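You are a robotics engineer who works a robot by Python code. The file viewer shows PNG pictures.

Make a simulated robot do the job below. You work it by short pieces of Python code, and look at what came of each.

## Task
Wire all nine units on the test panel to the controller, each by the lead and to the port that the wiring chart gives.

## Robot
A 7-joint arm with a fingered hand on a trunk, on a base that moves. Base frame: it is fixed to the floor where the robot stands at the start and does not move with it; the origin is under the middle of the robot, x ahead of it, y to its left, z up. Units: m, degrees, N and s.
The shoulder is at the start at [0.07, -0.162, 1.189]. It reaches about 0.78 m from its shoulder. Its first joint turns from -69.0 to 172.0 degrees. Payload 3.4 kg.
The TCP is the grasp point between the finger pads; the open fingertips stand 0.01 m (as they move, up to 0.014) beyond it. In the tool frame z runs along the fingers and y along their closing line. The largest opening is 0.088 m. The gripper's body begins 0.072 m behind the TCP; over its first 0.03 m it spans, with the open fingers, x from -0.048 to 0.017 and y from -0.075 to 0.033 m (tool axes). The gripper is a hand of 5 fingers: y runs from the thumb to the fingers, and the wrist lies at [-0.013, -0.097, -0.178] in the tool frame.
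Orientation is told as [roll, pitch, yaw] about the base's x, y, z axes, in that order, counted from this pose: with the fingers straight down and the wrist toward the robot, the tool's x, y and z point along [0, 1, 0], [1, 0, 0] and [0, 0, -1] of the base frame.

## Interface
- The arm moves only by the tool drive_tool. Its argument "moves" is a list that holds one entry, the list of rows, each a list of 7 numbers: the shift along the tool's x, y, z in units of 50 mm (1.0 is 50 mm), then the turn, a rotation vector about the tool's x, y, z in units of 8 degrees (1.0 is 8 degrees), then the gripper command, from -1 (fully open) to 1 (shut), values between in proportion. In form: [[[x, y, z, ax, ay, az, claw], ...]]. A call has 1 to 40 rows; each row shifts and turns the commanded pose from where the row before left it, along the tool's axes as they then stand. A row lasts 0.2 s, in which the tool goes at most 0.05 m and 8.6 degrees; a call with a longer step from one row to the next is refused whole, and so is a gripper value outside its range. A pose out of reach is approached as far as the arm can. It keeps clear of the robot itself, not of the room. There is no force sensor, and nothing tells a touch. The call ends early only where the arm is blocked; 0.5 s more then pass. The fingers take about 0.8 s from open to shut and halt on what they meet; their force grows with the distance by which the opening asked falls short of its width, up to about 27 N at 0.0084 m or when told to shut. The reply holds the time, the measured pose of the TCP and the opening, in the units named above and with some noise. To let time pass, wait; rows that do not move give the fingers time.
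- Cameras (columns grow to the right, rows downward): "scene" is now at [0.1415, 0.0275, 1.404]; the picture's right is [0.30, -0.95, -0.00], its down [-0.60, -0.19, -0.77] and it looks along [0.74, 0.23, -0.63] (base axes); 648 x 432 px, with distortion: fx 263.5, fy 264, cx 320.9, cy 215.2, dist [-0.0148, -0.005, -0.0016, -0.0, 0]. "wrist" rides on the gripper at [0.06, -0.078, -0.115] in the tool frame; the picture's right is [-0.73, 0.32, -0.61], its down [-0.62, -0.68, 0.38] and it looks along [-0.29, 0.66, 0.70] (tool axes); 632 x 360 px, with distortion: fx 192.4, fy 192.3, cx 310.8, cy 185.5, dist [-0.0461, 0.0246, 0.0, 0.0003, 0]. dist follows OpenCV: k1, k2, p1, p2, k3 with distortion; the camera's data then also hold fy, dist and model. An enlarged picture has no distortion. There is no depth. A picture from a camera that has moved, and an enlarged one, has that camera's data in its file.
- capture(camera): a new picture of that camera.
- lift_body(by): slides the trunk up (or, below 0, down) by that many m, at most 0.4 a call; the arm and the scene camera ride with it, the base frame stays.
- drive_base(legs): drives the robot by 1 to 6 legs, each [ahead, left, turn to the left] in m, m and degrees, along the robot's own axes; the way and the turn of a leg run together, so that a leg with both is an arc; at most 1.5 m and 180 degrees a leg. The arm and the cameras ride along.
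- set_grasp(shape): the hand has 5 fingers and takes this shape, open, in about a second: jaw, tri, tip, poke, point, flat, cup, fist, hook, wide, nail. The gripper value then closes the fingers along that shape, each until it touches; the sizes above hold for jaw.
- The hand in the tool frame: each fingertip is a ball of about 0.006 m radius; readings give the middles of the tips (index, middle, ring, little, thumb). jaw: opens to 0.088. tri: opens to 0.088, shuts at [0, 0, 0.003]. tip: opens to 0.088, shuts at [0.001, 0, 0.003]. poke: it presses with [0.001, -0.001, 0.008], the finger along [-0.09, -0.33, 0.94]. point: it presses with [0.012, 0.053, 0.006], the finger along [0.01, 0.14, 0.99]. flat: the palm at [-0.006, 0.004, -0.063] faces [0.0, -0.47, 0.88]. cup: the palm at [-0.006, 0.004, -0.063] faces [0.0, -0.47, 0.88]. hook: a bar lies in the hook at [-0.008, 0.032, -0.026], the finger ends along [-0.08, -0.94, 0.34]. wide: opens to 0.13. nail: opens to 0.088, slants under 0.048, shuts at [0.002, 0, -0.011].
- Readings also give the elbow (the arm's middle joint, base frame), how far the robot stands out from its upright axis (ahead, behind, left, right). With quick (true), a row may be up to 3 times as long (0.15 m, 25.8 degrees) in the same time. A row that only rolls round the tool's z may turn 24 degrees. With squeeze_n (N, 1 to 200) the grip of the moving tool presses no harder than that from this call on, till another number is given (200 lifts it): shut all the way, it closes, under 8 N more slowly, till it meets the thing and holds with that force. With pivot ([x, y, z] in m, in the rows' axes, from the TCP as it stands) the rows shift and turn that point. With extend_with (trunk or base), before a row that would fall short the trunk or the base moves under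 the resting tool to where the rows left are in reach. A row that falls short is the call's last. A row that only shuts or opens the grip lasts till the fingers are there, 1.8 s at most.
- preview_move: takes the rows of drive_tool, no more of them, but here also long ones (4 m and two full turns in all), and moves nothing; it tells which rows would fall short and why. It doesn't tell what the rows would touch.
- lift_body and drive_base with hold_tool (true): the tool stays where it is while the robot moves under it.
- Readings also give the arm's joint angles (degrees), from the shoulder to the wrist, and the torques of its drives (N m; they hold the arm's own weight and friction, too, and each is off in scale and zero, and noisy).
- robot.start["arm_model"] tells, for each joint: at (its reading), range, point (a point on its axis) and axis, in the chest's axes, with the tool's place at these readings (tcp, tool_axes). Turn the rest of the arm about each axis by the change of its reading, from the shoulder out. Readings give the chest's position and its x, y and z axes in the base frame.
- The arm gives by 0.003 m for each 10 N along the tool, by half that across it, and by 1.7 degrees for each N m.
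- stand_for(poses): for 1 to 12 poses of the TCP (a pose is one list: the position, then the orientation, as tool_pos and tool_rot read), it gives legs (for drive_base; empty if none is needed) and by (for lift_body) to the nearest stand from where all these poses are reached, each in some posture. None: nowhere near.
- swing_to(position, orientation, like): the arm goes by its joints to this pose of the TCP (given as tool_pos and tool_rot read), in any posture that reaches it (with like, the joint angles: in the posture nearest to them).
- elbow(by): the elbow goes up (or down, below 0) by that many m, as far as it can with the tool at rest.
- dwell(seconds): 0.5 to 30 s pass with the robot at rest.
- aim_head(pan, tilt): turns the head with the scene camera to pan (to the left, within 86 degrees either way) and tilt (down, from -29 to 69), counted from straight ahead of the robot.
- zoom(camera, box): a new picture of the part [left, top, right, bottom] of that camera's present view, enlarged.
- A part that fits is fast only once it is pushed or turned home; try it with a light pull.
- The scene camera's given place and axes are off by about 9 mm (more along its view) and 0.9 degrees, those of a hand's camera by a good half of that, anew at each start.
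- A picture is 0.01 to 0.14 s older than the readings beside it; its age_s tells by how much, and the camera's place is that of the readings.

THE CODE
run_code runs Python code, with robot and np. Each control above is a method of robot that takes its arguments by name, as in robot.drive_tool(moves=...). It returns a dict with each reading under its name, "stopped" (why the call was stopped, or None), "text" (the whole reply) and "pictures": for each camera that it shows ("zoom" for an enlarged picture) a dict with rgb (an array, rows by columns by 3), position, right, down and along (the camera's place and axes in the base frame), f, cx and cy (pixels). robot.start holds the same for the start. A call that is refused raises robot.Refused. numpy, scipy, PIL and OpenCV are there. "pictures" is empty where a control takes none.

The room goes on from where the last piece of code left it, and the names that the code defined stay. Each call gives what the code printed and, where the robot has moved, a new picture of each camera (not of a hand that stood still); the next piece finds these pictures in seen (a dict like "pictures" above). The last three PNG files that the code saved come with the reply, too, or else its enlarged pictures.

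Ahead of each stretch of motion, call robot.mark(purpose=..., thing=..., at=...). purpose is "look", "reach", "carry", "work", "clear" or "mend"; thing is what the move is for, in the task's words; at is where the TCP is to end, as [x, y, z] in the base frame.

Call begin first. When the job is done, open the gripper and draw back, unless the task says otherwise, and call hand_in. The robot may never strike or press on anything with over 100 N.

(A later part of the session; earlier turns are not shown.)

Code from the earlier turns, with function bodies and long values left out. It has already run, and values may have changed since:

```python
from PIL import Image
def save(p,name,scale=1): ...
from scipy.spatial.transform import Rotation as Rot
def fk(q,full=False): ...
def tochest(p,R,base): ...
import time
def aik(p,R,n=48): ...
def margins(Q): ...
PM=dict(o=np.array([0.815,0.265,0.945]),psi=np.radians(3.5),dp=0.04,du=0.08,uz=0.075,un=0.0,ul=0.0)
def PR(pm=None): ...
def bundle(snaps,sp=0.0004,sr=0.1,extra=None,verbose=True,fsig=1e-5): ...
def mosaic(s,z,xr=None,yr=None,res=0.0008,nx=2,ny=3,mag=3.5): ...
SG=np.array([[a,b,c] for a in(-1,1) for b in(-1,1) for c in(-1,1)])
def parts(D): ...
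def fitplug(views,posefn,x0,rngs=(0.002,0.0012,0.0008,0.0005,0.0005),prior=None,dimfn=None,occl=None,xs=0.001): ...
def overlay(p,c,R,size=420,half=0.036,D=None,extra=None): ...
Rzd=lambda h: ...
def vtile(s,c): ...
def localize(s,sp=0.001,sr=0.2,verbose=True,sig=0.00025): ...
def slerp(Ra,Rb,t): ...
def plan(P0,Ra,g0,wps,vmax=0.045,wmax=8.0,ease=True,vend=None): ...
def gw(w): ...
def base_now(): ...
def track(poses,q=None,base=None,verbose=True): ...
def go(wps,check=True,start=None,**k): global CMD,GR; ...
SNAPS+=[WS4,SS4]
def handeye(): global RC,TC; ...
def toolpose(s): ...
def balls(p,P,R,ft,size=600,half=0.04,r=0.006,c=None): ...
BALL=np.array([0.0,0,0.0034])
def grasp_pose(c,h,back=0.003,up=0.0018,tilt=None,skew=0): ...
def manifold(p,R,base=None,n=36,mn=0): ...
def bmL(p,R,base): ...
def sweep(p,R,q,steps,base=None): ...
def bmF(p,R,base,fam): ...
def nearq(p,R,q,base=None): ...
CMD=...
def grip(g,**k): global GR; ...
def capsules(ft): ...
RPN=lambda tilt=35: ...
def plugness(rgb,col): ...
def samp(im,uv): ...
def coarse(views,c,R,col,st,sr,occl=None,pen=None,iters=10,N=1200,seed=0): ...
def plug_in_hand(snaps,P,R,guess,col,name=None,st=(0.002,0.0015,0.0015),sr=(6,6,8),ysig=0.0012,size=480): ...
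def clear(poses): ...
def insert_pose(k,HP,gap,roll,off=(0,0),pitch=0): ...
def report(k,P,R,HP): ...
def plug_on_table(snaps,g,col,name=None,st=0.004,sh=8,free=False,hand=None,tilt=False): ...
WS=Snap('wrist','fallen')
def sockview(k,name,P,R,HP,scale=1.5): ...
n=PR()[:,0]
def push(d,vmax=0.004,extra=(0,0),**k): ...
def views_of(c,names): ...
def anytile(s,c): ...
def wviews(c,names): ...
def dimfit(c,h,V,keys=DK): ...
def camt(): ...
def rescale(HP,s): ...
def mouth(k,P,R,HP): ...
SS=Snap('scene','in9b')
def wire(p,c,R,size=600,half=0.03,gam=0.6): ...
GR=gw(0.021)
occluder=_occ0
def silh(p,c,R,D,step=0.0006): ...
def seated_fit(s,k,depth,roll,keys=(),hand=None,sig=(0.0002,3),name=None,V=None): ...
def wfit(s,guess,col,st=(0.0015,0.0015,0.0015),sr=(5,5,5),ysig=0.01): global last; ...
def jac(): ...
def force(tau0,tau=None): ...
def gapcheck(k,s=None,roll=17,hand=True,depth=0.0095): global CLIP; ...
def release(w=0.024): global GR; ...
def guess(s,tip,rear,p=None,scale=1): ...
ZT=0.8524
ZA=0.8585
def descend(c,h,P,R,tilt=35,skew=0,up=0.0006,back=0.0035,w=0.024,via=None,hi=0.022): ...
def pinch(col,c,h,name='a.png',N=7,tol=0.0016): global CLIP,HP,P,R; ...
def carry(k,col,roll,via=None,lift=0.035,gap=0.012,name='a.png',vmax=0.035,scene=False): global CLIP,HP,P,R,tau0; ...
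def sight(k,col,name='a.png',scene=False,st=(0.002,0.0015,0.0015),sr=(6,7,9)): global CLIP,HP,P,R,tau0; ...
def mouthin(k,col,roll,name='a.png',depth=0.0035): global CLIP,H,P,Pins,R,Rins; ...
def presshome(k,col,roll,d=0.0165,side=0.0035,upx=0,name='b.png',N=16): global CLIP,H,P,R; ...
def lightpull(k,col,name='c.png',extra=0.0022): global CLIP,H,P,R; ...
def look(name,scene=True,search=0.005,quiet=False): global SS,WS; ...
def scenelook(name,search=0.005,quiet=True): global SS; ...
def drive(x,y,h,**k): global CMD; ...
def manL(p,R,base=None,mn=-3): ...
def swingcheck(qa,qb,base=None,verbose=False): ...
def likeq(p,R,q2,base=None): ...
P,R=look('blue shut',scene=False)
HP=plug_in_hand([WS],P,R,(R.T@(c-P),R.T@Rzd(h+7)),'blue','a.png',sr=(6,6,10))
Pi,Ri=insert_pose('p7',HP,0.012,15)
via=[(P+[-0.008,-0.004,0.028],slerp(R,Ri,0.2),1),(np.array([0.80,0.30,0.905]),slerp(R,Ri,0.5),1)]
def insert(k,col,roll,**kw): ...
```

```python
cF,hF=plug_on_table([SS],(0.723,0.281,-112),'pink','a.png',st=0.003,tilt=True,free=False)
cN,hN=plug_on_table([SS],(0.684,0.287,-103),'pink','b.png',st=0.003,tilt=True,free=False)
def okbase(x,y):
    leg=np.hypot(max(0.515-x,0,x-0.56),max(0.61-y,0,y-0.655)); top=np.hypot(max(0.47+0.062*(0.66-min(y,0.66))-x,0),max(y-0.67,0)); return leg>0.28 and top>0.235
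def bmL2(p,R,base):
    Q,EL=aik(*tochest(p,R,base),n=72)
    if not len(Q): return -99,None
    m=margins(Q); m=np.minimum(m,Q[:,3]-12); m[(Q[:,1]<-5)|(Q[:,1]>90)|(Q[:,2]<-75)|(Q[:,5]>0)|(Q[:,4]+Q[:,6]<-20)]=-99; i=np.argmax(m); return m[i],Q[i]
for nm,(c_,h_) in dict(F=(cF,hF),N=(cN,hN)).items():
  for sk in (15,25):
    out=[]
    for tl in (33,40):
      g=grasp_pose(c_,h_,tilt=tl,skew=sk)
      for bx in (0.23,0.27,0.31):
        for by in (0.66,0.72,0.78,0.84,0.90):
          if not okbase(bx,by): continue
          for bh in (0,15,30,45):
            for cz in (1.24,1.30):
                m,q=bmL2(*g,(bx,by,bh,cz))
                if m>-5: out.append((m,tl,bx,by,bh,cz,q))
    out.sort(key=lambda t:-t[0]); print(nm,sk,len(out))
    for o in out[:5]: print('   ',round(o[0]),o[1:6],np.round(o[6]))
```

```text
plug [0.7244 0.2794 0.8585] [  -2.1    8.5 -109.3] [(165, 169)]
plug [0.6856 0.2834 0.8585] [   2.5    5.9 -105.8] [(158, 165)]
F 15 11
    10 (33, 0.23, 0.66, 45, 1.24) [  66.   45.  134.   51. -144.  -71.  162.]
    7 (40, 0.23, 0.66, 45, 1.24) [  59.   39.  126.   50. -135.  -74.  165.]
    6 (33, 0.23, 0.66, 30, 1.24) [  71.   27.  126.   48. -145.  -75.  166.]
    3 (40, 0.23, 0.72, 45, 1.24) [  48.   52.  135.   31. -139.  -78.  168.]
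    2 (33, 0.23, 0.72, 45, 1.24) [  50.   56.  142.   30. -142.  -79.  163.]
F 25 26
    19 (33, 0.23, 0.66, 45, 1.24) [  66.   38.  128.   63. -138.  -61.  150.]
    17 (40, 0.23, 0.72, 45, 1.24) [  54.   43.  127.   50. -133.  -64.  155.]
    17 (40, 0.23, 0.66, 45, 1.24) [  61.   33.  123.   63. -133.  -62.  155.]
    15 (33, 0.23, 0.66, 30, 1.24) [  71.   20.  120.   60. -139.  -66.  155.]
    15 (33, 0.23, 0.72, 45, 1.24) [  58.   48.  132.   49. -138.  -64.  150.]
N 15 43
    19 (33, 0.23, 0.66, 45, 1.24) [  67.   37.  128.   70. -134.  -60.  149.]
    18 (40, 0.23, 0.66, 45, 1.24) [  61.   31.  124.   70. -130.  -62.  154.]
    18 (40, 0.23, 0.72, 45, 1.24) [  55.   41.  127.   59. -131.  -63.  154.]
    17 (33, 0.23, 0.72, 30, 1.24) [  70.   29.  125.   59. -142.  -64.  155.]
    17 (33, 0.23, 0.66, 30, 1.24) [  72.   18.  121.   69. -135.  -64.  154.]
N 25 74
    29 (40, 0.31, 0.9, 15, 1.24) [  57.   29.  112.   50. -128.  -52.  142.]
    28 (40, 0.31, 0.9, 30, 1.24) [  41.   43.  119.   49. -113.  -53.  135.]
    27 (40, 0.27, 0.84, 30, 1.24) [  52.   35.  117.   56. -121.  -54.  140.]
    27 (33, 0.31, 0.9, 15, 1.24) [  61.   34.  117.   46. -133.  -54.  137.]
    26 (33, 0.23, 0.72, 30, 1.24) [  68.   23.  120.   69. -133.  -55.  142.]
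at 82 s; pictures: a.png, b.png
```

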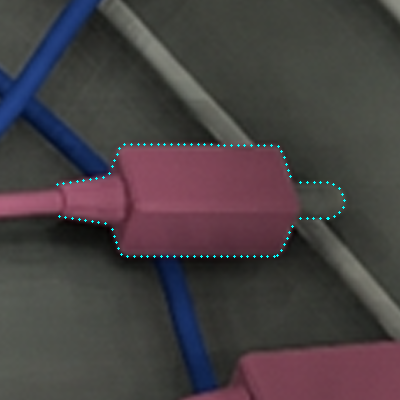

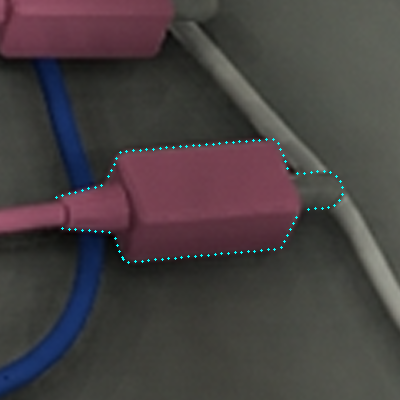

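```python
cF3=cF+[0,0,0.002]
for cz in (1.30,1.27,1.24):
    for tl in (28,33):
        g=grasp_pose(cF3,hF,tilt=tl,skew=25,back=0.002); b=base_now(); print(cz,tl,bmL2(*g,(b[0],b[1],b[2],cz)),bmL2(g[0]+[0,0.005,0.035],g[1],(b[0],b[1],b[2],cz))[0])
Pg,Rg=grasp_pose(cF3,hF,tilt=29,skew=25,back=0.002,up=0.0005); clear([(Pg,Rg)])
wp=[(CMD[0]-0.03*R[:,2],slerp(R,Rg,0.03),gw(0.022)),(np.array([0.765,0.25,0.925]),slerp(R,Rg,0.4),gw(0.028)),(Pg+[0,0.006,0.032],Rg,gw(0.028)),(Pg,Rg,gw(0.028))]
for vm,wm in ((0.035,7),(0.02,4)):
    rows,poses=plan(*CMD,gw(0.022),wp,vmax=vm,wmax=wm); clear(poses); print(len(rows),robot.preview_move(moves=[rows])['text'][:330])
```

```text
1.3 28 (np.float64(11.173432506957909), array([  63.0869,   24.7896,  126.3302,   44.4541, -137.4801,  -69.8266,  159.5651])) 14.794018502220581
1.3 33 (np.float64(9.325479659893205), array([  59.497 ,   21.476 ,  119.1028,   44.3564, -131.7095,  -71.2824,  162.6745])) 12.7181514966137
1.27 28 (np.float64(14.615591617367215), array([  70.9511,   23.9202,  128.6749,   53.7617, -144.2166,  -66.0049,  157.3844])) 16.846731324812993
1.27 33 (np.float64(12.395823322212493), array([  66.878 ,   20.0179,  122.0082,   53.9641, -138.1737,  -67.3283,  159.6042])) 15.532812771473942
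1.24 28 (np.float64(16.49546767114859), array([  76.5868,   22.5321,  126.9413,   60.7979, -145.9737,  -64.5045,  154.4338])) 15.864711462555505
1.24 33 (np.float64(15.232410885469847), array([  72.0516,   18.3895,  120.7011,   61.2263, -139.7721,  -65.7676,  156.0323])) 16.377973538213737
clear of panel 3.8 mm (part 6, row 0), of table 9.4 mm
clear of panel 3.7 mm (part 6, row 15), of table 9.4 mm
17 every row is in reach
fingertips at the last pose, as now bent (base frame): [[0.715, 0.279, 0.862], [0.724, 0.313, 0.903], [0.724, 0.328, 0.902], [0.724, 0.339, 0.901], [0.735, 0.281, 0.863]]
clear of panel 3.5 mm (part 6, row 25), of table 9.4 mm
28 every row is in reach
fingertips at the last pose, as now bent (base frame): [[0.715, 0.279, 0.862], [0.724, 0.313, 0.903], [0.724, 0.328, 0.902], [0.724, 0.339, 0.9], [0.735, 0.281, 0.863]]
at 82 s; pictures: scene, wrist
```

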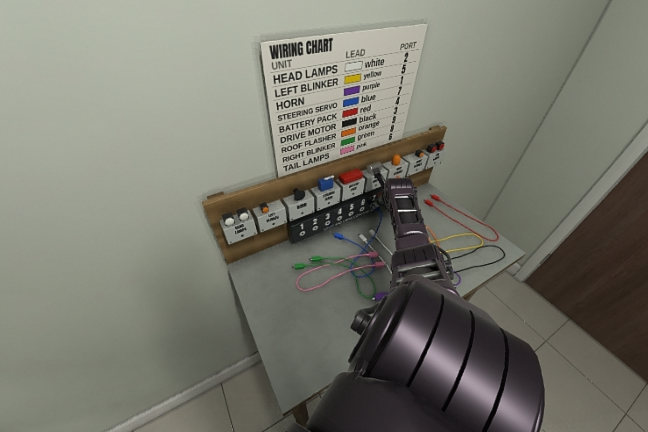

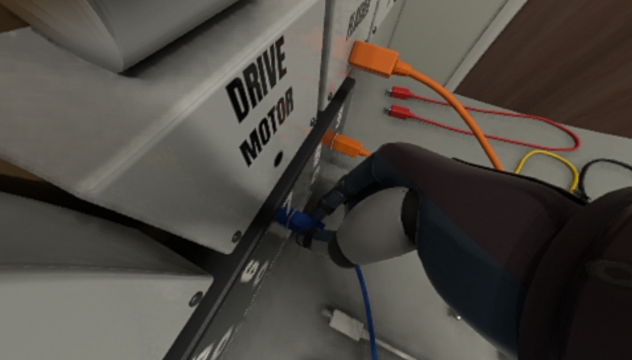

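```python
def wristclear(p,R_,q):
    b=base_now(); Rb=Rzd(b[2]); pp,RR,P_,A=fk(q,True); W=Rb@P_[5]+[b[0],b[1],b[3]]; a=abs((Rb@A[5])@n)
    return -(W-PM['o'])@n-(0.048*a+0.032*np.sqrt(1-a*a)),a,W
for sk in (25,32):
  for tl in (29,35):
    g=grasp_pose(cF3,hF,tilt=tl,skew=sk,back=0.002); Q,EL=aik(*tochest(*g,base_now()),n=72); m=margins(Q)
    for q in Q[(m>0)&(Q[:,5]<0)&(Q[:,4]+Q[:,6]>-20)&(Q[:,1]<90)][::2]: print(sk,tl,np.round(q),*[np.round(v,3) for v in wristclear(*g,q)])
```

```text
25 29 [  53.   20.  102.   45. -109.  -80.  154.] 0.002 0.331 [0.812 0.39  1.015]
25 29 [  57.   21.  110.   45. -119.  -76.  155.] 0.003 0.309 [0.812 0.39  1.015]
25 29 [  60.   23.  118.   45. -128.  -72.  158.] 0.004 0.278 [0.812 0.39  1.015]
25 29 [  63.   24.  126.   45. -138.  -69.  161.] 0.006 0.238 [0.812 0.389 1.015]
25 29 [  66.   27.  135.   45. -149.  -67.  164.] 0.008 0.19 [0.812 0.389 1.016]
25 29 [  69.   29.  143.   45. -160.  -65.  168.] 0.01 0.134 [0.812 0.389 1.016]
25 35 [  51.   18.   99.   44. -109.  -79.  160.] 0.006 0.255 [0.81  0.405 1.004]
25 35 [  54.   19.  107.   44. -119.  -76.  161.] 0.007 0.232 [0.811 0.405 1.004]
25 35 [  58.   20.  115.   44. -128.  -72.  164.] 0.008 0.2 [0.811 0.405 1.004]
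25 35 [  61.   22.  124.   44. -139.  -69.  167.] 0.01 0.159 [0.811 0.405 1.004]
25 35 [  64.   24.  132.   44. -149.  -67.  170.] 0.012 0.11 [0.811 0.405 1.004]
32 29 [ 48.  15.  92.  53. -97. -79. 144.] 0.014 0.381 [0.798 0.399 1.015]
32 29 [  52.   15.  100.   53. -106.  -74.  145.] 0.014 0.368 [0.798 0.399 1.015]
32 29 [  56.   16.  108.   53. -115.  -70.  147.] 0.015 0.343 [0.798 0.399 1.015]
32 29 [  60.   18.  116.   53. -125.  -66.  149.] 0.016 0.307 [0.798 0.399 1.015]
32 29 [  64.   20.  123.   53. -135.  -62.  153.] 0.018 0.259 [0.798 0.399 1.015]
32 29 [  67.   22.  131.   53. -146.  -59.  157.] 0.021 0.197 [0.798 0.399 1.016]
32 29 [  71.   25.  139.   53. -158.  -57.  162.] 0.024 0.124 [0.798 0.399 1.016]
32 35 [ 45.  13.  88.  54. -97. -79. 150.] 0.019 0.311 [0.795 0.414 1.004]
32 35 [  49.   13.   96.   54. -106.  -74.  151.] 0.019 0.297 [0.795 0.414 1.004]
32 35 [  54.   14.  104.   54. -116.  -69.  153.] 0.02 0.272 [0.795 0.414 1.004]
32 35 [  58.   15.  113.   54. -125.  -65.  155.] 0.022 0.234 [0.795 0.414 1.004]
32 35 [  61.   17.  121.   54. -136.  -61.  159.] 0.024 0.183 [0.795 0.414 1.004]
32 35 [  65.   19.  129.   54. -147.  -58.  163.] 0.026 0.119 [0.795 0.414 1.004]
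32 35 [  68.   22.  136.   54. -158.  -56.  168.] 0.03 0.043 [0.795 0.414 1.004]
at 82 s; pictures: none, as the robot has not moved
```

```python
Pg,Rg=grasp_pose(cF3,hF,tilt=32,skew=33,back=0.001,up=0.0005)
robot.mark(purpose='clear',thing='blue plug in port 7',at=list(map(float,P-0.03*R[:,2])))
release(0.022)
robot.mark(purpose='reach',thing='pink lead, far plug',at=list(map(float,Pg)))
wp=[(CMD[0]-0.03*R[:,2],slerp(R,Rg,0.03),GR),(np.array([0.765,0.24,0.93]),slerp(R,Rg,0.35),gw(0.026)),(Pg+[-0.006,0.004,0.03],Rg,gw(0.026))]
clear(plan(*CMD,GR,wp)[1]); go(wp,start=CMD,vmax=0.03,wmax=6); print(last['elbow'])
P,R=look('pink above')
c,h=plug_on_table([WS,SS],(cF[0],cF[1],hF),'pink','a.png',st=0.002,sh=4,free=True,tilt=True,hand=(P,R,last['fingertips']))
print(wristclear(P,R,np.array(last['joint angles'])))
```

```text
{'t': 83.8, 'tool_pos': [0.8532, 0.1868, 0.9092], 'tool_rot': [32.3, 15.0, -80.9], 'width': 0.0205, 'stopped': None, 'joint angles': [4.9, 44.8, 47.9, 51.5, 19.4, -54.8, 68.8]}
clear of panel 25.9 mm (part 5, row 0), of table 36.8 mm
{'t': 87.7, 'tool_pos': [0.718, 0.2859, 0.8941], 'tool_rot': [32.1, -0.4, -166.1], 'width': 0.023, 'stopped': None, 'joint angles': [53.1, 9.9, 97.1, 65.0, -105.9, -72.7, 139.9]}
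   err mm [-0.3 -0.2  0.2] deg [-0.19  0.36  0.15]
[0.615, 0.5931, 1.1173]
wrist: no features
loc scene 8 rms mrad 0.05 dpos [ 0.3 -0.3 -0.1] drot [-0.02 -0.02 -0.02]
tool [0.7159 0.2867 0.8941] [  32.04   -0.27 -166.15] cmd-true [ 2.4 -0.6 -0.3]
plug [0.7195 0.2804 0.8539] [   5.6    0.8 -107.3] [(58, 174), (58, 173)]
(np.float64(0.022139532971353404), np.float64(0.42679670802243036), array([0.7874, 0.4113, 1.0381]))
at 88 s; pictures: scene, wrist, a.png
```

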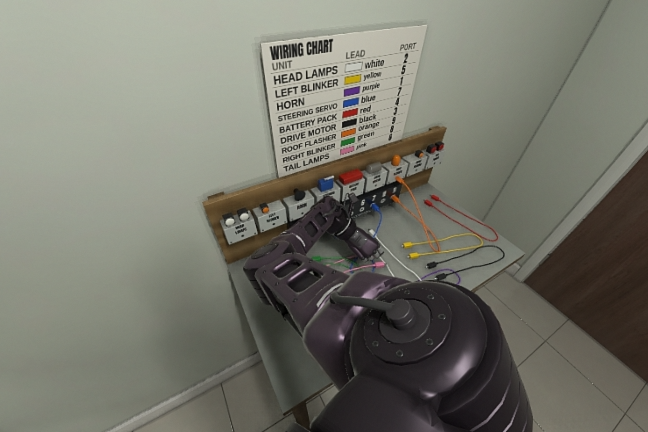

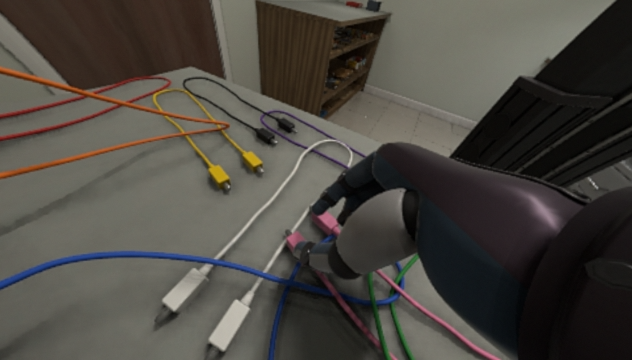

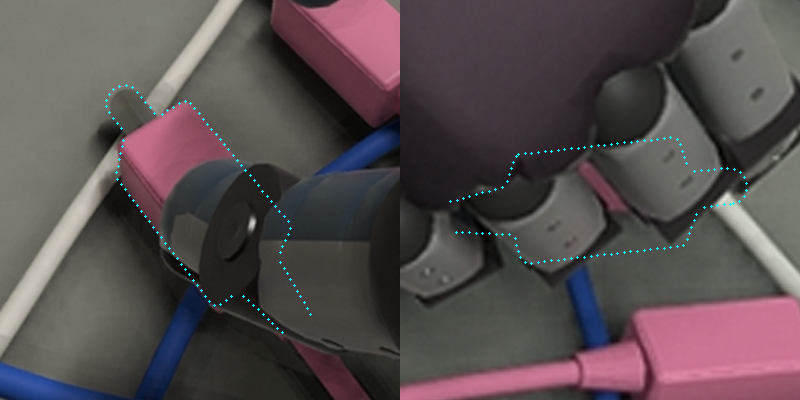

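```python
ws=[s for s in SNAPS if s.cam=='wrist' and len(s.obs)>=5]; ss=[s for s in SNAPS if s.cam=='scene' and s.name in('start','lift','stand1','pre-o1','stand2','after orange','blue pre p7')]
for s in ws+ss: s.over=None
t=time.time(); bundle(ws+ss,sp=0.0005,sr=0.1); handeye(); print(time.time()-t)
for s in ws+ss: localize(s,0.0007,0.12,False)
SA=[s for s in SNAPS if s.name=='after p7'][0]; localize(SA,0.001,0.1); localize(SS,0.001,0.1); n=PR()[:,0]
P,R=toolpose(WS); hand=(P,R,last['fingertips']); print(P)
for g,col in (((0.796,0.274,4),'white'),((0.799,0.232,4),'white'),((0.709,0.162,76),'yellow'),((0.686,0.2834,-106),'pink')):
    plug_on_table([SS if col!='pink' else SA],g,col,st=0.002,sh=3); plug_on_table([WS],g,col,st=0.002,sh=3,hand=hand,free=False)
```

```text
o [0.8683 0.2771 0.9026] +- [0.0003 0.0002 0.0007] psi 3.702565252192373 {'dp': 0.04398, 'du': 0.08594, 'uz': 0.08289, 'un': -0.00033, 'ul': -1e-05} [0.     0.     0.0001 0.0001 0.    ] cost 107.05959062552394
scene [1.1296 8.781  8.3159] [-0.1145  0.407   0.3209] +- [0.6774 0.7935 0.8317] [0.0597 0.0569 0.0506] -1.1634486856873286e-07
wrist [-3.4565 -1.7352  6.5623] [ 0.0674 -0.2882 -0.1931] +- [0.2716 0.3698 0.7111] [0.0328 0.0361 0.0439] 2.57222716784757e-07
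wrist orange mouth u7 6 0.14 [ 0.1 -0.6 -0.9] [-0.01 -0.05  0.01]
wrist stand2 13 0.18 [-0.1 -0.7  0.4] [-0.02  0.07 -0.01]
wrist bl above 9 0.34 [ 0.4 -1.  -0.6] [0.01 0.02 0.02]
wrist blue shut 5 0.22 [0.1 0.2 0.6] [-0.01  0.06  0.04]
wrist blue pre p7 5 0.11 [ 0.4 -0.  -1. ] [ 0.03 -0.04 -0.  ]
scene start 12 0.06 [-0.   0.1 -0.5] [-0.03 -0.03 -0.  ]
scene lift 11 0.04 [ 0.   0.1 -0.3] [-0.02 -0.03  0.01]
scene stand1 17 0.06 [-0.2  0.2 -0.1] [ 0.02  0.03 -0.  ]
scene pre-o1 18 0.06 [-0.1 -0.   0.1] [-0.    0.02 -0.  ]
scene after orange 14 0.04 [ 0.  -0.   0.2] [-0.    0.01 -0.  ]
scene stand2 8 0.08 [ 0.  -0.1  0.2] [0.03 0.01 0.  ]
scene blue pre p7 16 0.07 [ 0.  -0.   0.2] [0.02 0.01 0.  ]
19.92996096611023
loc scene 14 rms mrad 0.08 dpos [ 0.1 -0.1 -0. ] drot [-0.01 -0.02 -0.  ]
loc scene 8 rms mrad 0.05 dpos [ 0.3 -0.1 -0.1] drot [-0.03 -0.01 -0.01]
[0.7163 0.2865 0.8943]
plug [0.7946 0.2725 0.8585] [ 0.   0.  10.3] [(54, 160)]
plug [0.7927 0.2754 0.8585] [0.  0.  7.1] [(135, 222)]
plug [0.7955 0.2342 0.8585] [0.  0.  4.2] [(150, 156)]
plug [0.7962 0.2345 0.8585] [0.  0.  4.1] [(189, 226)]
plug [0.7081 0.1632 0.8585] [ 0.   0.  76.1] [(150, 166)]
plug [0.7091 0.1646 0.8585] [ 0.   0.  75.7] [(109, 138)]
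plug [0.6848 0.2842 0.8585] [   0.     0.  -109.6] [(149, 174)]
plug [0.6847 0.2852 0.8585] [   0.     0.  -103.4] [(82, 172)]
at 88 s; pictures: 621_zoom.png, 622_zoom.png, 623_zoom.png
```

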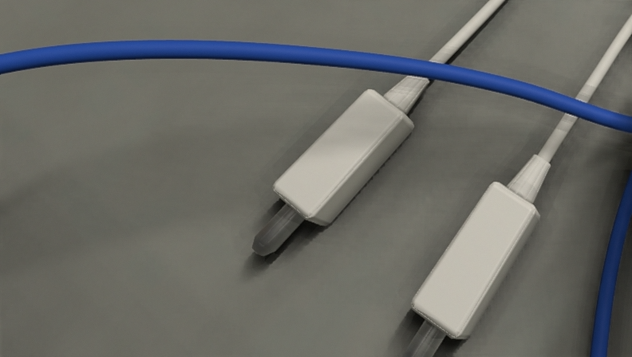

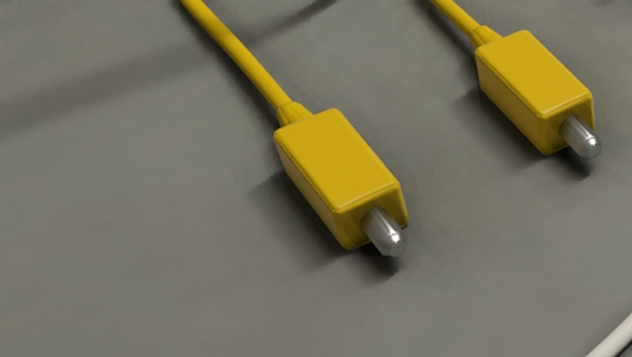

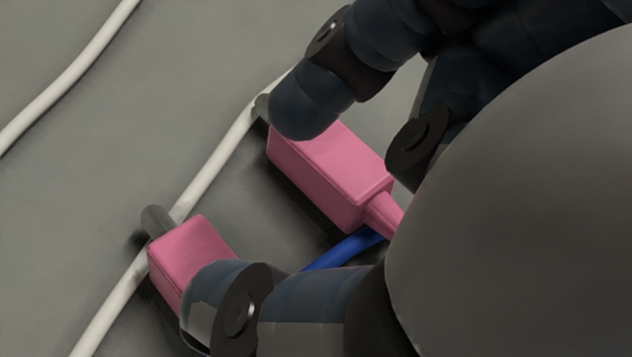

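```python
ZT=0.8501; ZA=0.8562
for g,col in (((0.7975,0.2335,4),'white'),((0.710,0.162,76),'yellow'),((0.668,0.171,76),'yellow')):
    plug_on_table([SS,WS],g,col,st=0.002,sh=3,free=True)
def plug3d(views,c,Rw,col,name=None,st=(0.002,0.002,0.002),sr=(6,6,5),occ=None):
    V=views; oc=(lambda p,q:p['occ'](p,q) if 'occ' in p else np.zeros(len(q),bool))
    c,Rw=coarse(V,np.array(c),Rw,col,st,sr,oc,iters=12)
    pf=lambda x:(x[:3],Rw@Rot.from_rotvec(x[3:]*20).as_matrix())
    x,q=fitplug(V,pf,np.r_[c,0,0,0],rngs=(0.0008,0.0006,0.0005),occl=oc,prior=lambda x:np.r_[x[3:]*20/np.radians(4),(x[:3]-c)/0.002]); c,Rw=pf(x)
    print('plug3d',c,np.round(Rot.from_matrix(Rw).as_euler('xyz',degrees=True),1),q)
    if name: Image.fromarray(np.hstack([overlay(v,c,Rw,450,0.03) for v in V])).save(name)
    return c,Rw
def wv(c):
    v=vtile(WS,np.array(c)); v['occ']=occluder(P,R,last['fingertips']); return v
c0=np.array([0.7244,0.2794,ZA+0.002])
c,Rw=plug3d([wv(c0),anytile(SA,c0)],c0,Rot.from_euler('xyz',[0,8,-109],degrees=True).as_matrix(),'pink','a.png')
c0=np.array([0.6856,0.2834,ZA+0.002])
cn,Rn_=plug3d([wv(c0),vtile(SS,c0)],c0,Rot.from_euler('xyz',[0,5,-106],degrees=True).as_matrix(),'pink','b.png')
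```

```text
plug [0.7961 0.234  0.8573] [0.  0.  4.2] [(145, 156), (202, 225)]
plug [0.7086 0.1635 0.8577] [ 0.   0.  75.7] [(129, 166), (107, 137)]
plug [0.6679 0.1732 0.8576] [ 0.   0.  75.9] [(113, 163), (109, 137)]
plug3d [0.7225 0.2816 0.8603] [  -1.8    8.  -109.7] [(45, 163), (161, 167)]
plug3d [0.6848 0.285  0.8588] [   0.8    4.9 -106.2] [(88, 169), (144, 169)]
at 88 s; pictures: a.png, b.png
```

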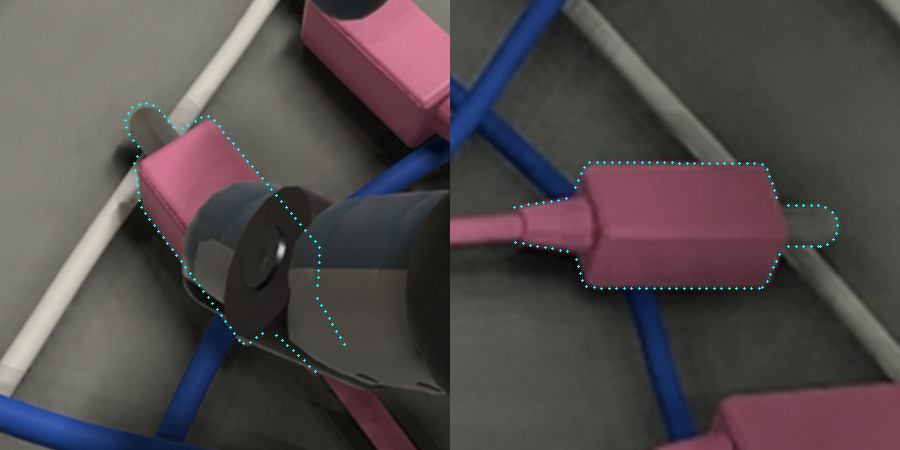

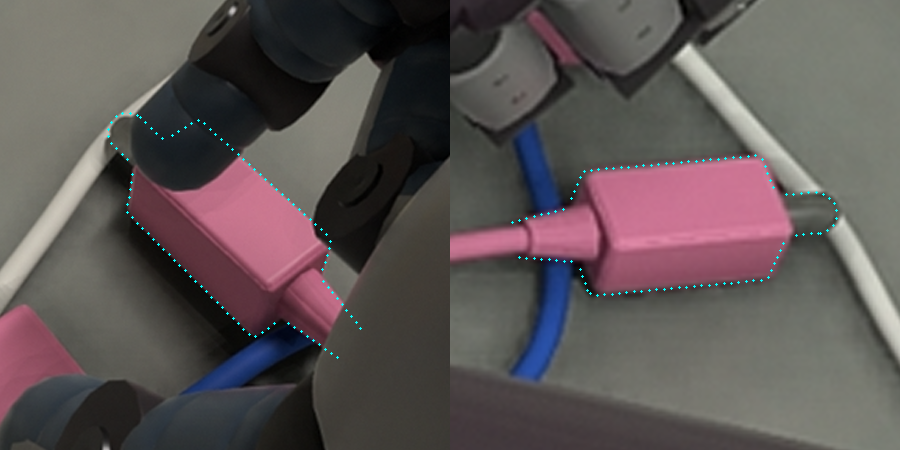

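```python
ZT=0.8507; ZA=0.8568
h=-109.7
Pg,Rg=grasp_pose(c,h,tilt=32,skew=33,back=0.0015,up=0.0)
print(wristclear(Pg,Rg,np.array(last['joint angles'])))
go([(Pg+[-0.001,0,0.013],Rg,gw(0.026)),(Pg,Rg,gw(0.025))],start=(P,R),vmax=0.011)
P,R=look('pink down',scene=False); print('pinch point in plug frame',np.round(Rw.T@(P+R@BALL-c)*1e3,1))
im1=balls(WS.tile(P+0.025*SG,2,5),P,R,last['fingertips'],600,0.035,0.0055)
grip(1.0,squeeze_n=7)
P,R=look('pink shut',scene=False)
im2=balls(WS.tile(P+0.025*SG,2,5),P,R,last['fingertips'],600,0.035,0.0055); Image.fromarray(np.hstack([im1,im2])).save('b.png')
HP=plug_in_hand([WS],P,R,(R.T@(c-P),R.T@Rzd(14)@Rw),'pink','a.png',st=(0.003,0.002,0.002),sr=(7,7,14)); print('plug at',P+R@HP[0])
```

```text
(np.float64(0.02255821881071865), np.float64(0.42711424775927387), array([0.7874, 0.4113, 1.0381]))
{'t': 88.9, 'tool_pos': [0.7247, 0.285, 0.8621], 'tool_rot': [31.9, 0.2, -166.8], 'width': 0.0227, 'stopped': None, 'joint angles': [51.8, 14.1, 101.1, 53.6, -109.3, -71.7, 148.4]}
   err mm [ 2.1  0.3 -1.1] deg [ 0.14 -0.17 -0.1 ]
wrist: no features
tool [0.7232 0.2837 0.8627] [  32.05    0.13 -166.75] cmd-true [-0.7  1.   0.6]
pinch point in plug frame [-0.7  1.  -0.6]
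{'t': 89.9, 'tool_pos': [0.7249, 0.2854, 0.862], 'tool_rot': [31.9, 0.2, -166.8], 'width': 0.001, 'stopped': None, 'joint angles': [51.9, 14.1, 101.3, 53.7, -109.4, -71.6, 148.3]}
[0.0018, 0.0032, 0.0024] [-0.0006, -0.0106, 0.003]
wrist: no features
tool [0.7233 0.284  0.8626] [  32.      0.14 -166.75] cmd-true [-0.8  0.7  0.6]
in hand c [ 2.4 -1.2  3.6] tip [19.3 -0.1 18.6] roll,pitch,yaw vs nominal [-0.7  6.6 -2.8] [(81, 172)] | index,thumb in plug [-1.  -4.5  0.4] [-3.1  9.3 -1.5]
plug at [0.7254 0.2804 0.8609]
at 91 s; pictures: scene, wrist, b.png, a.png
```

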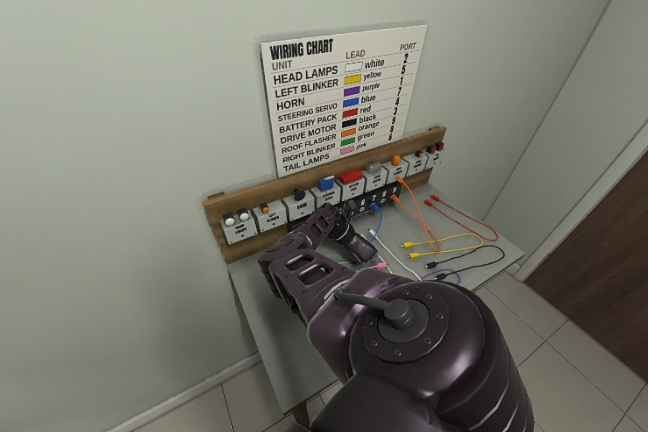

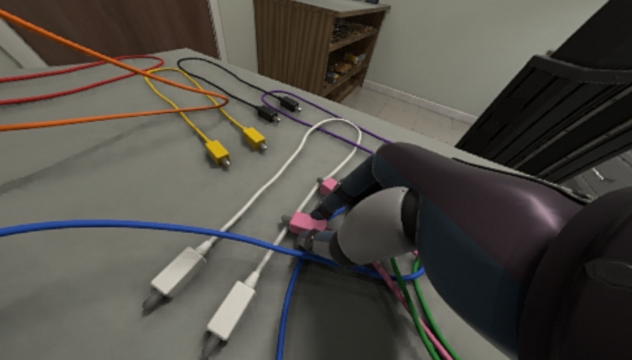

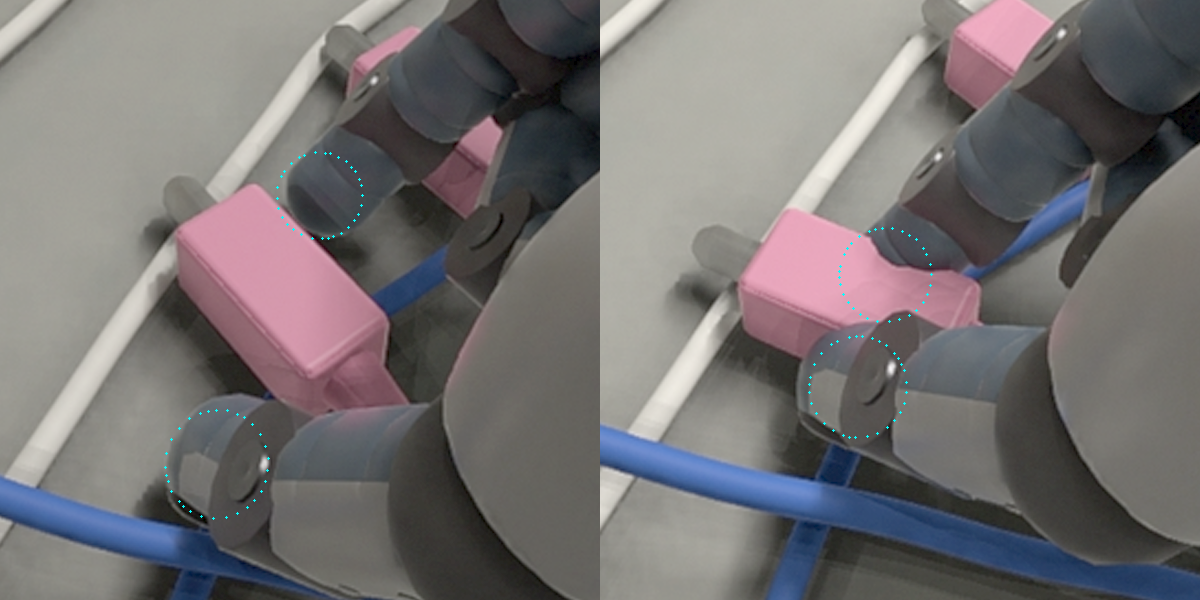

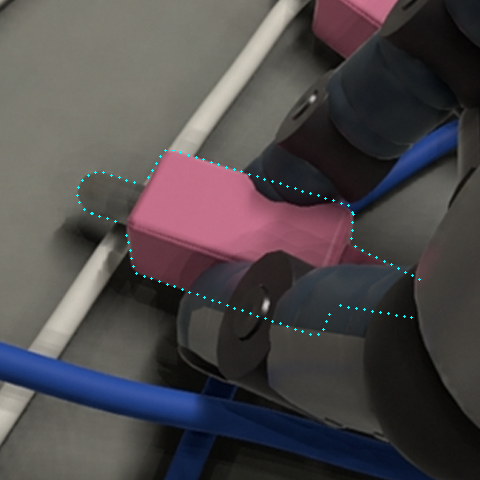

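```python
robot.mark(purpose='mend',thing='pink plug, reseat the pinch',at=list(map(float,P)))
grip(gw(0.015))
grip(1.0,squeeze_n=7)
P,R=look('pink shut2',scene=False)
HP=plug_in_hand([WS],P,R,HP,'pink','a.png',st=(0.002,0.002,0.002),sr=(6,6,8)); print('plug at',P+R@HP[0])
```

```text
{'t': 92.4, 'tool_pos': [0.7248, 0.2851, 0.8624], 'tool_rot': [31.9, 0.2, -166.8], 'width': 0.0158, 'stopped': None, 'joint angles': [51.9, 14.1, 101.3, 53.8, -109.4, -71.6, 148.3]}
[-0.0001, 0.014, 0.0031] [0.0, -0.0143, 0.0025]
{'t': 94.1, 'tool_pos': [0.7249, 0.2847, 0.8625], 'tool_rot': [32.0, 0.1, -166.7], 'width': 0.0055, 'stopped': None, 'joint angles': [51.9, 14.2, 101.3, 53.7, -109.4, -71.5, 148.3]}
[0.0005, 0.0101, 0.0042] [-0.0003, -0.0107, 0.0033]
wrist: no features
tool [0.7235 0.2833 0.863 ] [  32.03    0.2  -166.72] cmd-true [-0.9  1.4  0.3]
in hand c [2.5 1.5 7.8] tip [20.1  4.3 21.8] roll,pitch,yaw vs nominal [ 2.3  3.4 -7. ] [(85, 170)] | index,thumb in plug [-2.8 -8.9  2. ] [-6.5 11.6  1.2]
plug at [0.7234 0.2769 0.8577]
at 94 s; pictures: scene, wrist, a.png
```

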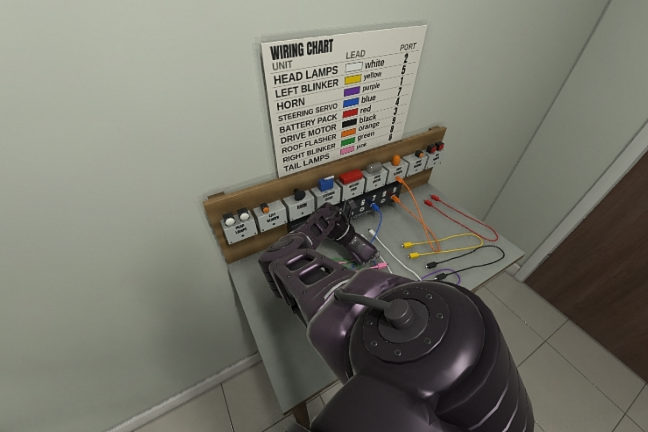

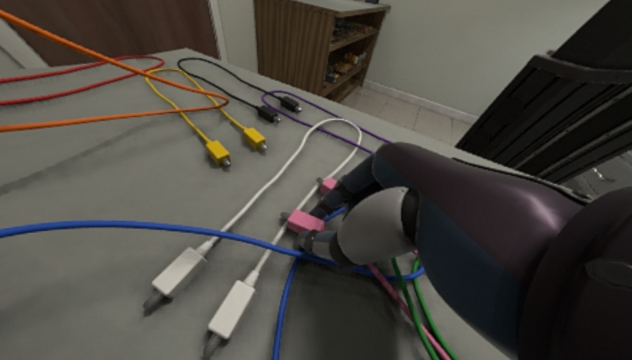

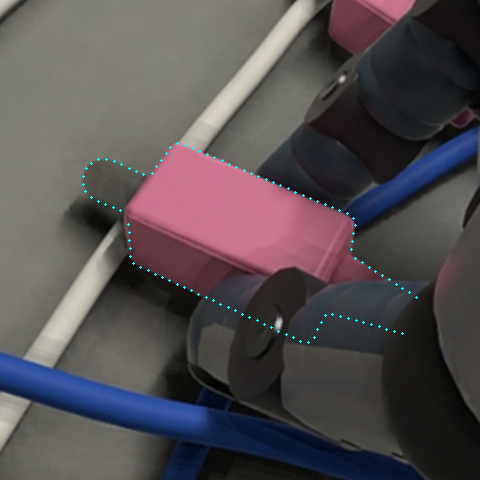

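```python
Pi,Ri=insert_pose('p6',HP,0.012,8)
via=[(P+[-0.004,-0.003,0.035],slerp(R,Ri,0.12),1),(np.array([0.765,0.245,0.915]),slerp(R,Ri,0.62),1)]
carry('p6','pink',8,via=via,vmax=0.024,scene=True)
Image.fromarray(mosaic(SS,ZA)).save('b.png')
```

```text
clear of panel 30.5 mm (part 6, row 0), of table 19.4 mm
{'t': 97.4, 'tool_pos': [0.8293, 0.2303, 0.9061], 'tool_rot': [39.2, 7.9, -79.3], 'width': 0.0052, 'stopped': None, 'joint angles': [35.4, 18.7, 93.7, 75.4, -9.2, -53.0, 20.8]}
   err mm [-0.3 -0.3 -1.1] deg [-0.08  0.2  -0.03]
[0.0005, 0.0101, 0.0042] [-0.0003, -0.0107, 0.0033]
loc wrist 7 rms mrad 0.10 dpos [-0.6  0.2 -0.2] drot [0.01 0.02 0.03]
loc scene 15 rms mrad 0.07 dpos [ 0.3 -0.1 -0.2] drot [-0.02 -0.02 -0.01]
tool [0.8293 0.2305 0.907 ] [ 39.1    8.01 -79.22] cmd-true [0.3 0.1 0.2]
in hand c [3.4 0.4 6.2] tip [21.7  2.  19.4] roll,pitch,yaw vs nominal [-0.3  0.7 -4.2] [(81, 175)] | index,thumb in plug [ -2.8 -10.   -0.1] [-5.5 10.7  0.2]
tip rel p6 (in,left,up) mm [-12.85   1.77   2.83] axis yaw 2.5, up 2.8 deg
at 98 s; pictures: scene, wrist, a.png, b.png
```

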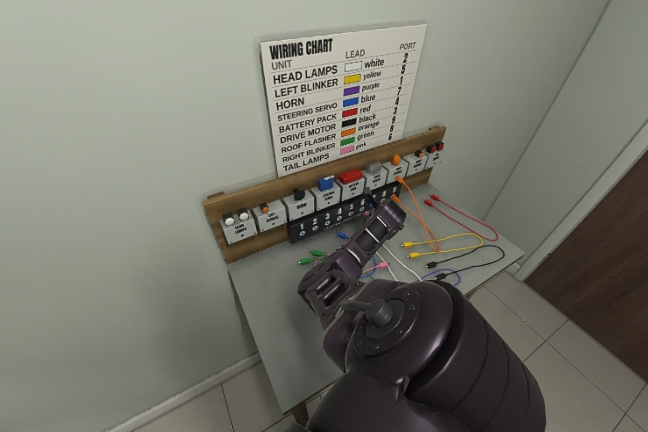

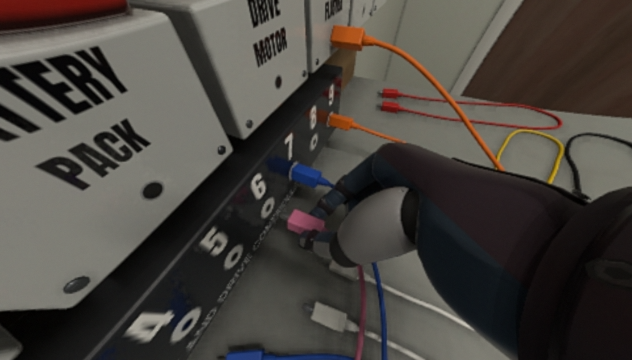

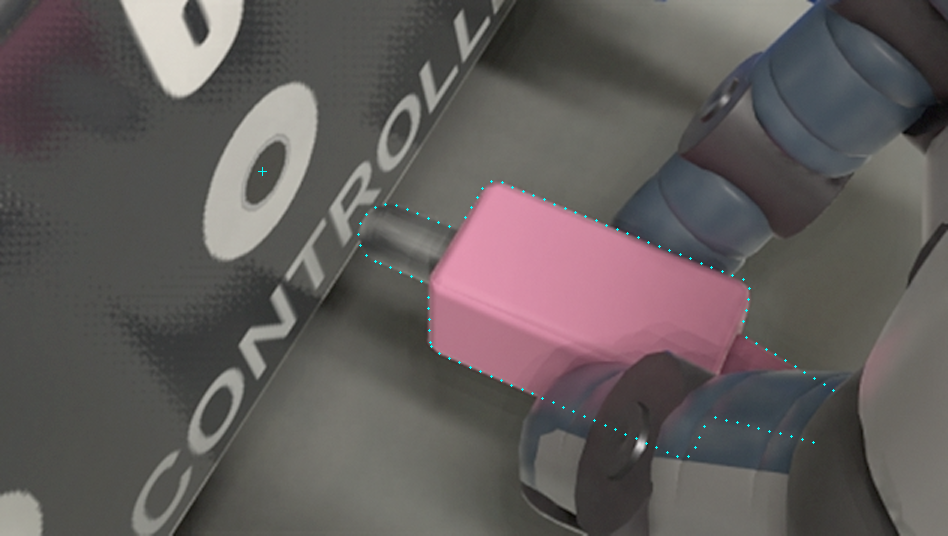

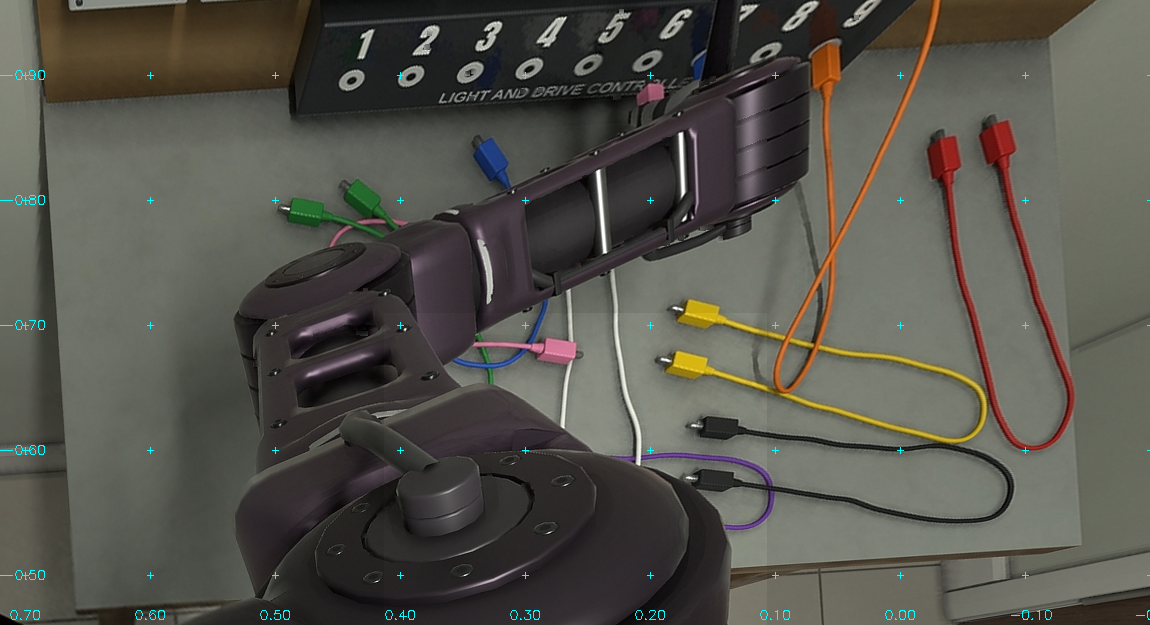

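```python
H2=plug_in_hand([WS,SS],P,R,HP,'pink',None,(0.001,0.001,0.001),(2,2,2)); report('p6',P,R,H2)
Image.fromarray(np.hstack([wire(SS.tile(P+0.03*SG,2),P+R@h_[0],R@h_[1]) for h_ in (HP,H2)])).save('d.png')
if np.linalg.norm(H2[0]-HP[0])<0.0015: ok=insert('p6','pink',8,side=0.003)
```

```text
in hand c [3.3 0.4 6.3] tip [21.8  1.9 19.3] roll,pitch,yaw vs nominal [ 0.2  0.  -3.8] [(83, 176), (61, 158)] | index,thumb in plug [-2.8 -9.9  0.2] [-5.4 10.8  0.4]
tip rel p6 (in,left,up) mm [-12.89   1.82   2.93] axis yaw 2.7, up 3.5 deg
clear of panel 18.3 mm (part 0, row 0), of table 42.9 mm
{'t': 98.6, 'tool_pos': [0.8457, 0.2304, 0.9044], 'tool_rot': [36.4, 8.0, -82.2], 'width': 0.0052, 'stopped': None, 'joint angles': [38.7, 20.2, 92.8, 70.7, -18.4, -49.4, 26.3]}
   err mm [ 0.  -0.6 -1.2] deg [ 0.03 -0.09 -0.13]
[0.0005, 0.0101, 0.0042] [-0.0011, -0.01, 0.003] force [ 3.6 -1.3 -0.9]
loc wrist 6 rms mrad 0.09 dpos [-0.5 -0.6 -0.7] drot [ 0.01 -0.01  0.05]
tool [0.8448 0.23   0.9055] [ 36.4    7.94 -82.27] cmd-true [0.9 1.1 0.1]
in hand c [ 2.8 -0.1  5.4] tip [21.5  0.4 18.3] roll,pitch,yaw vs nominal [-2.3 -0.5 -1.3] [(67, 158)] | index,thumb in plug [ -2.4 -10.2  -0.7] [-4.8  9.8  0.2]
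tip rel p6 (in,left,up) mm [1.62 0.29 0.9 ] axis yaw 2.5, up 1.7 deg
{'t': 100.1, 'tool_pos': [0.8527, 0.2311, 0.9074], 'tool_rot': [36.2, 7.8, -82.7], 'width': 0.0056, 'stopped': None, 'joint angles': [40.1, 21.2, 92.1, 67.7, -21.4, -47.6, 28.4]}
   err mm [-9.2 -4.   1.8] deg [-0.19  0.08 -0.6 ]
[0.0, 0.0112, 0.0044] [-0.0052, -0.0082, 0.0017] force [19.   1.4 -0.6]
loc wrist 5 rms mrad 0.12 dpos [-0.5  0.6  0.6] drot [ 0.1   0.   -0.06]
tool [0.8529 0.2304 0.9077] [ 36.17   7.77 -82.66] cmd-true [ 9.   4.7 -2.1]
in hand c [-2.6  2.4  5.7] tip [14.9  1.6 20.1] roll,pitch,yaw vs nominal [-2.3  4.3  2.1] [(64, 146)] | index,thumb in plug [ 0.9 -8.9  2.3] [-4.2 10.7  2. ]
tip rel p6 (in,left,up) mm [ 5.5  -0.76 -2.48] axis yaw 6.1, up -2.8 deg
tip rel p6 (in,left,up) mm [ 5.16  0.2  -0.11] axis yaw 6.1, up -2.8 deg
CHECK not home
at 100 s; pictures: scene, wrist, d.png, a.png, b.png
```

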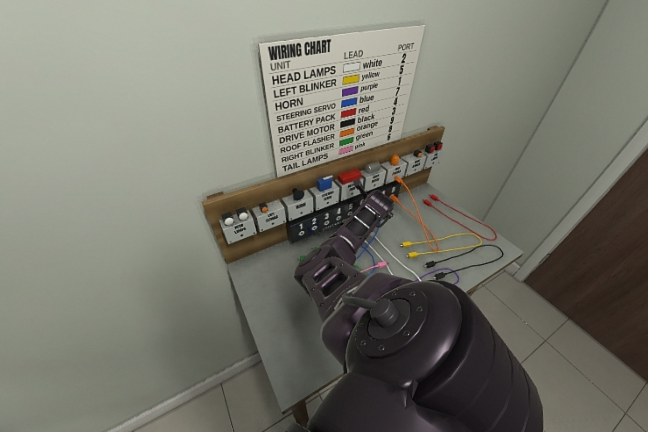

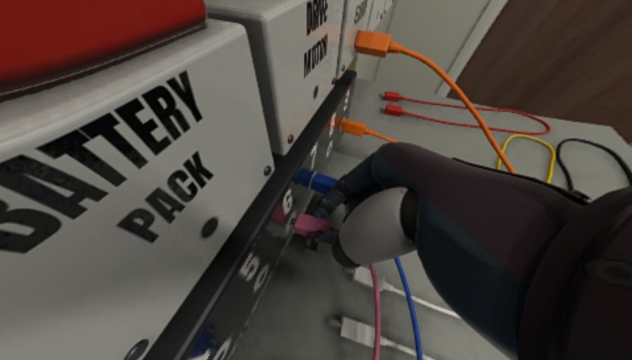

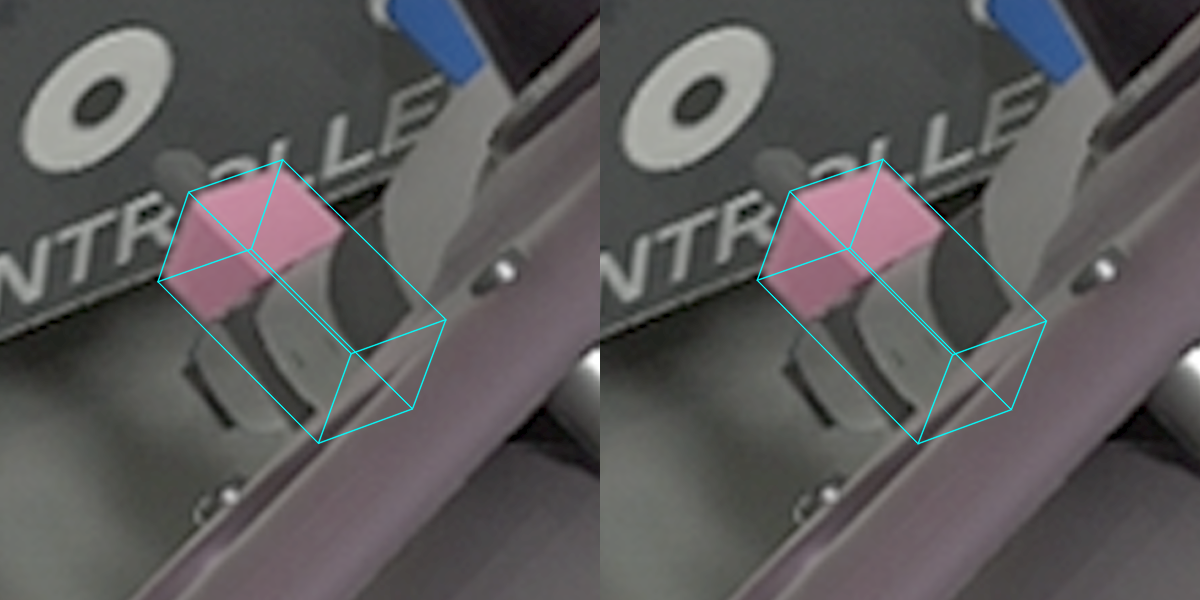

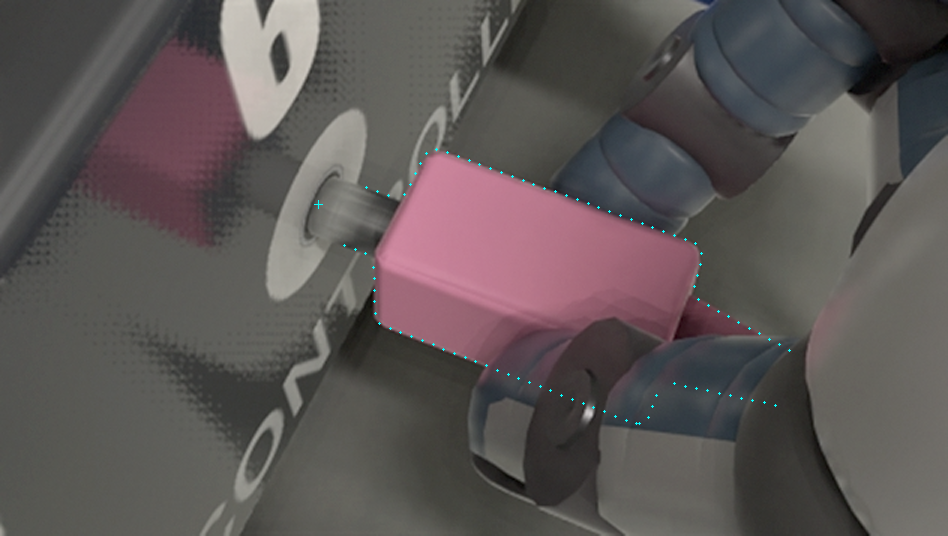

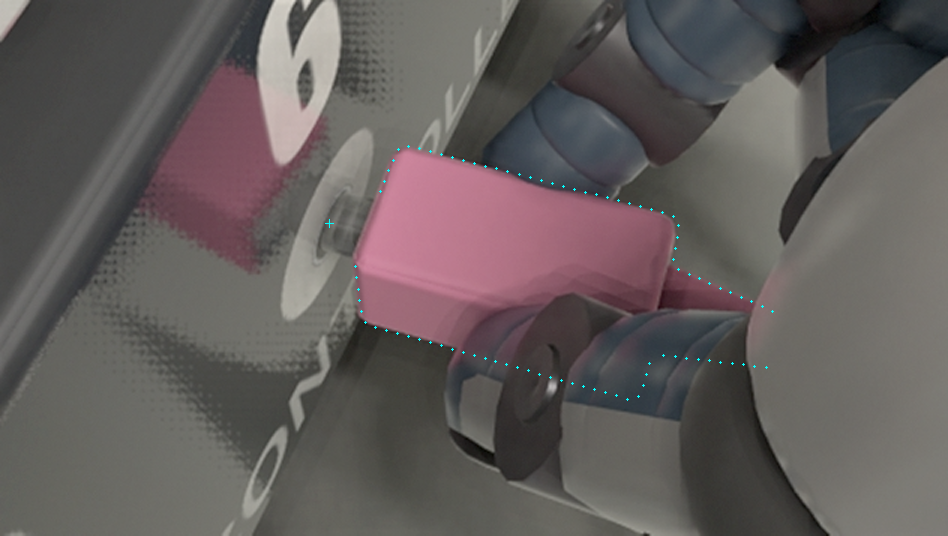

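```python
tip,F=presshome('p6','pink',8,d=-0.0005,side=0.004,upx=-0.0016)
```

```text
{'t': 101.0, 'tool_pos': [0.8564, 0.2352, 0.906], 'tool_rot': [36.3, 7.6, -82.8], 'width': 0.0056, 'stopped': None, 'joint angles': [40.2, 20.6, 92.0, 68.1, -21.5, -47.1, 28.8]}
   err mm [-4.8 -3.9  2. ] deg [-0.38 -0.05 -0.72]
[0.0, 0.0112, 0.0044] [-0.004, -0.0082, 0.0018] force [11.1  5.  -3. ]
loc wrist 5 rms mrad 0.08 dpos [ 0.3  0.4 -0.1] drot [-0.02  0.03 -0.  ]
tool [0.8558 0.234  0.9066] [ 36.38   7.67 -82.77] cmd-true [ 5.3  5.  -2.6]
in hand c [-2.2  3.7  6.1] tip [15.9  5.2 19.6] roll,pitch,yaw vs nominal [-2.6  1.7 -3.9] [(68, 146)] | index,thumb in plug [ 1.2 -7.5  2.3] [-4.8 11.5  2.9]
tip rel p6 (in,left,up) mm [ 9.5  -1.05 -2.94] axis yaw -0.3, up -0.8 deg
tip rel p6 (in,left,up) mm [ 9.08  0.1  -0.19] axis yaw -0.3, up -0.8 deg
at 101 s; pictures: scene, wrist, b.png
```

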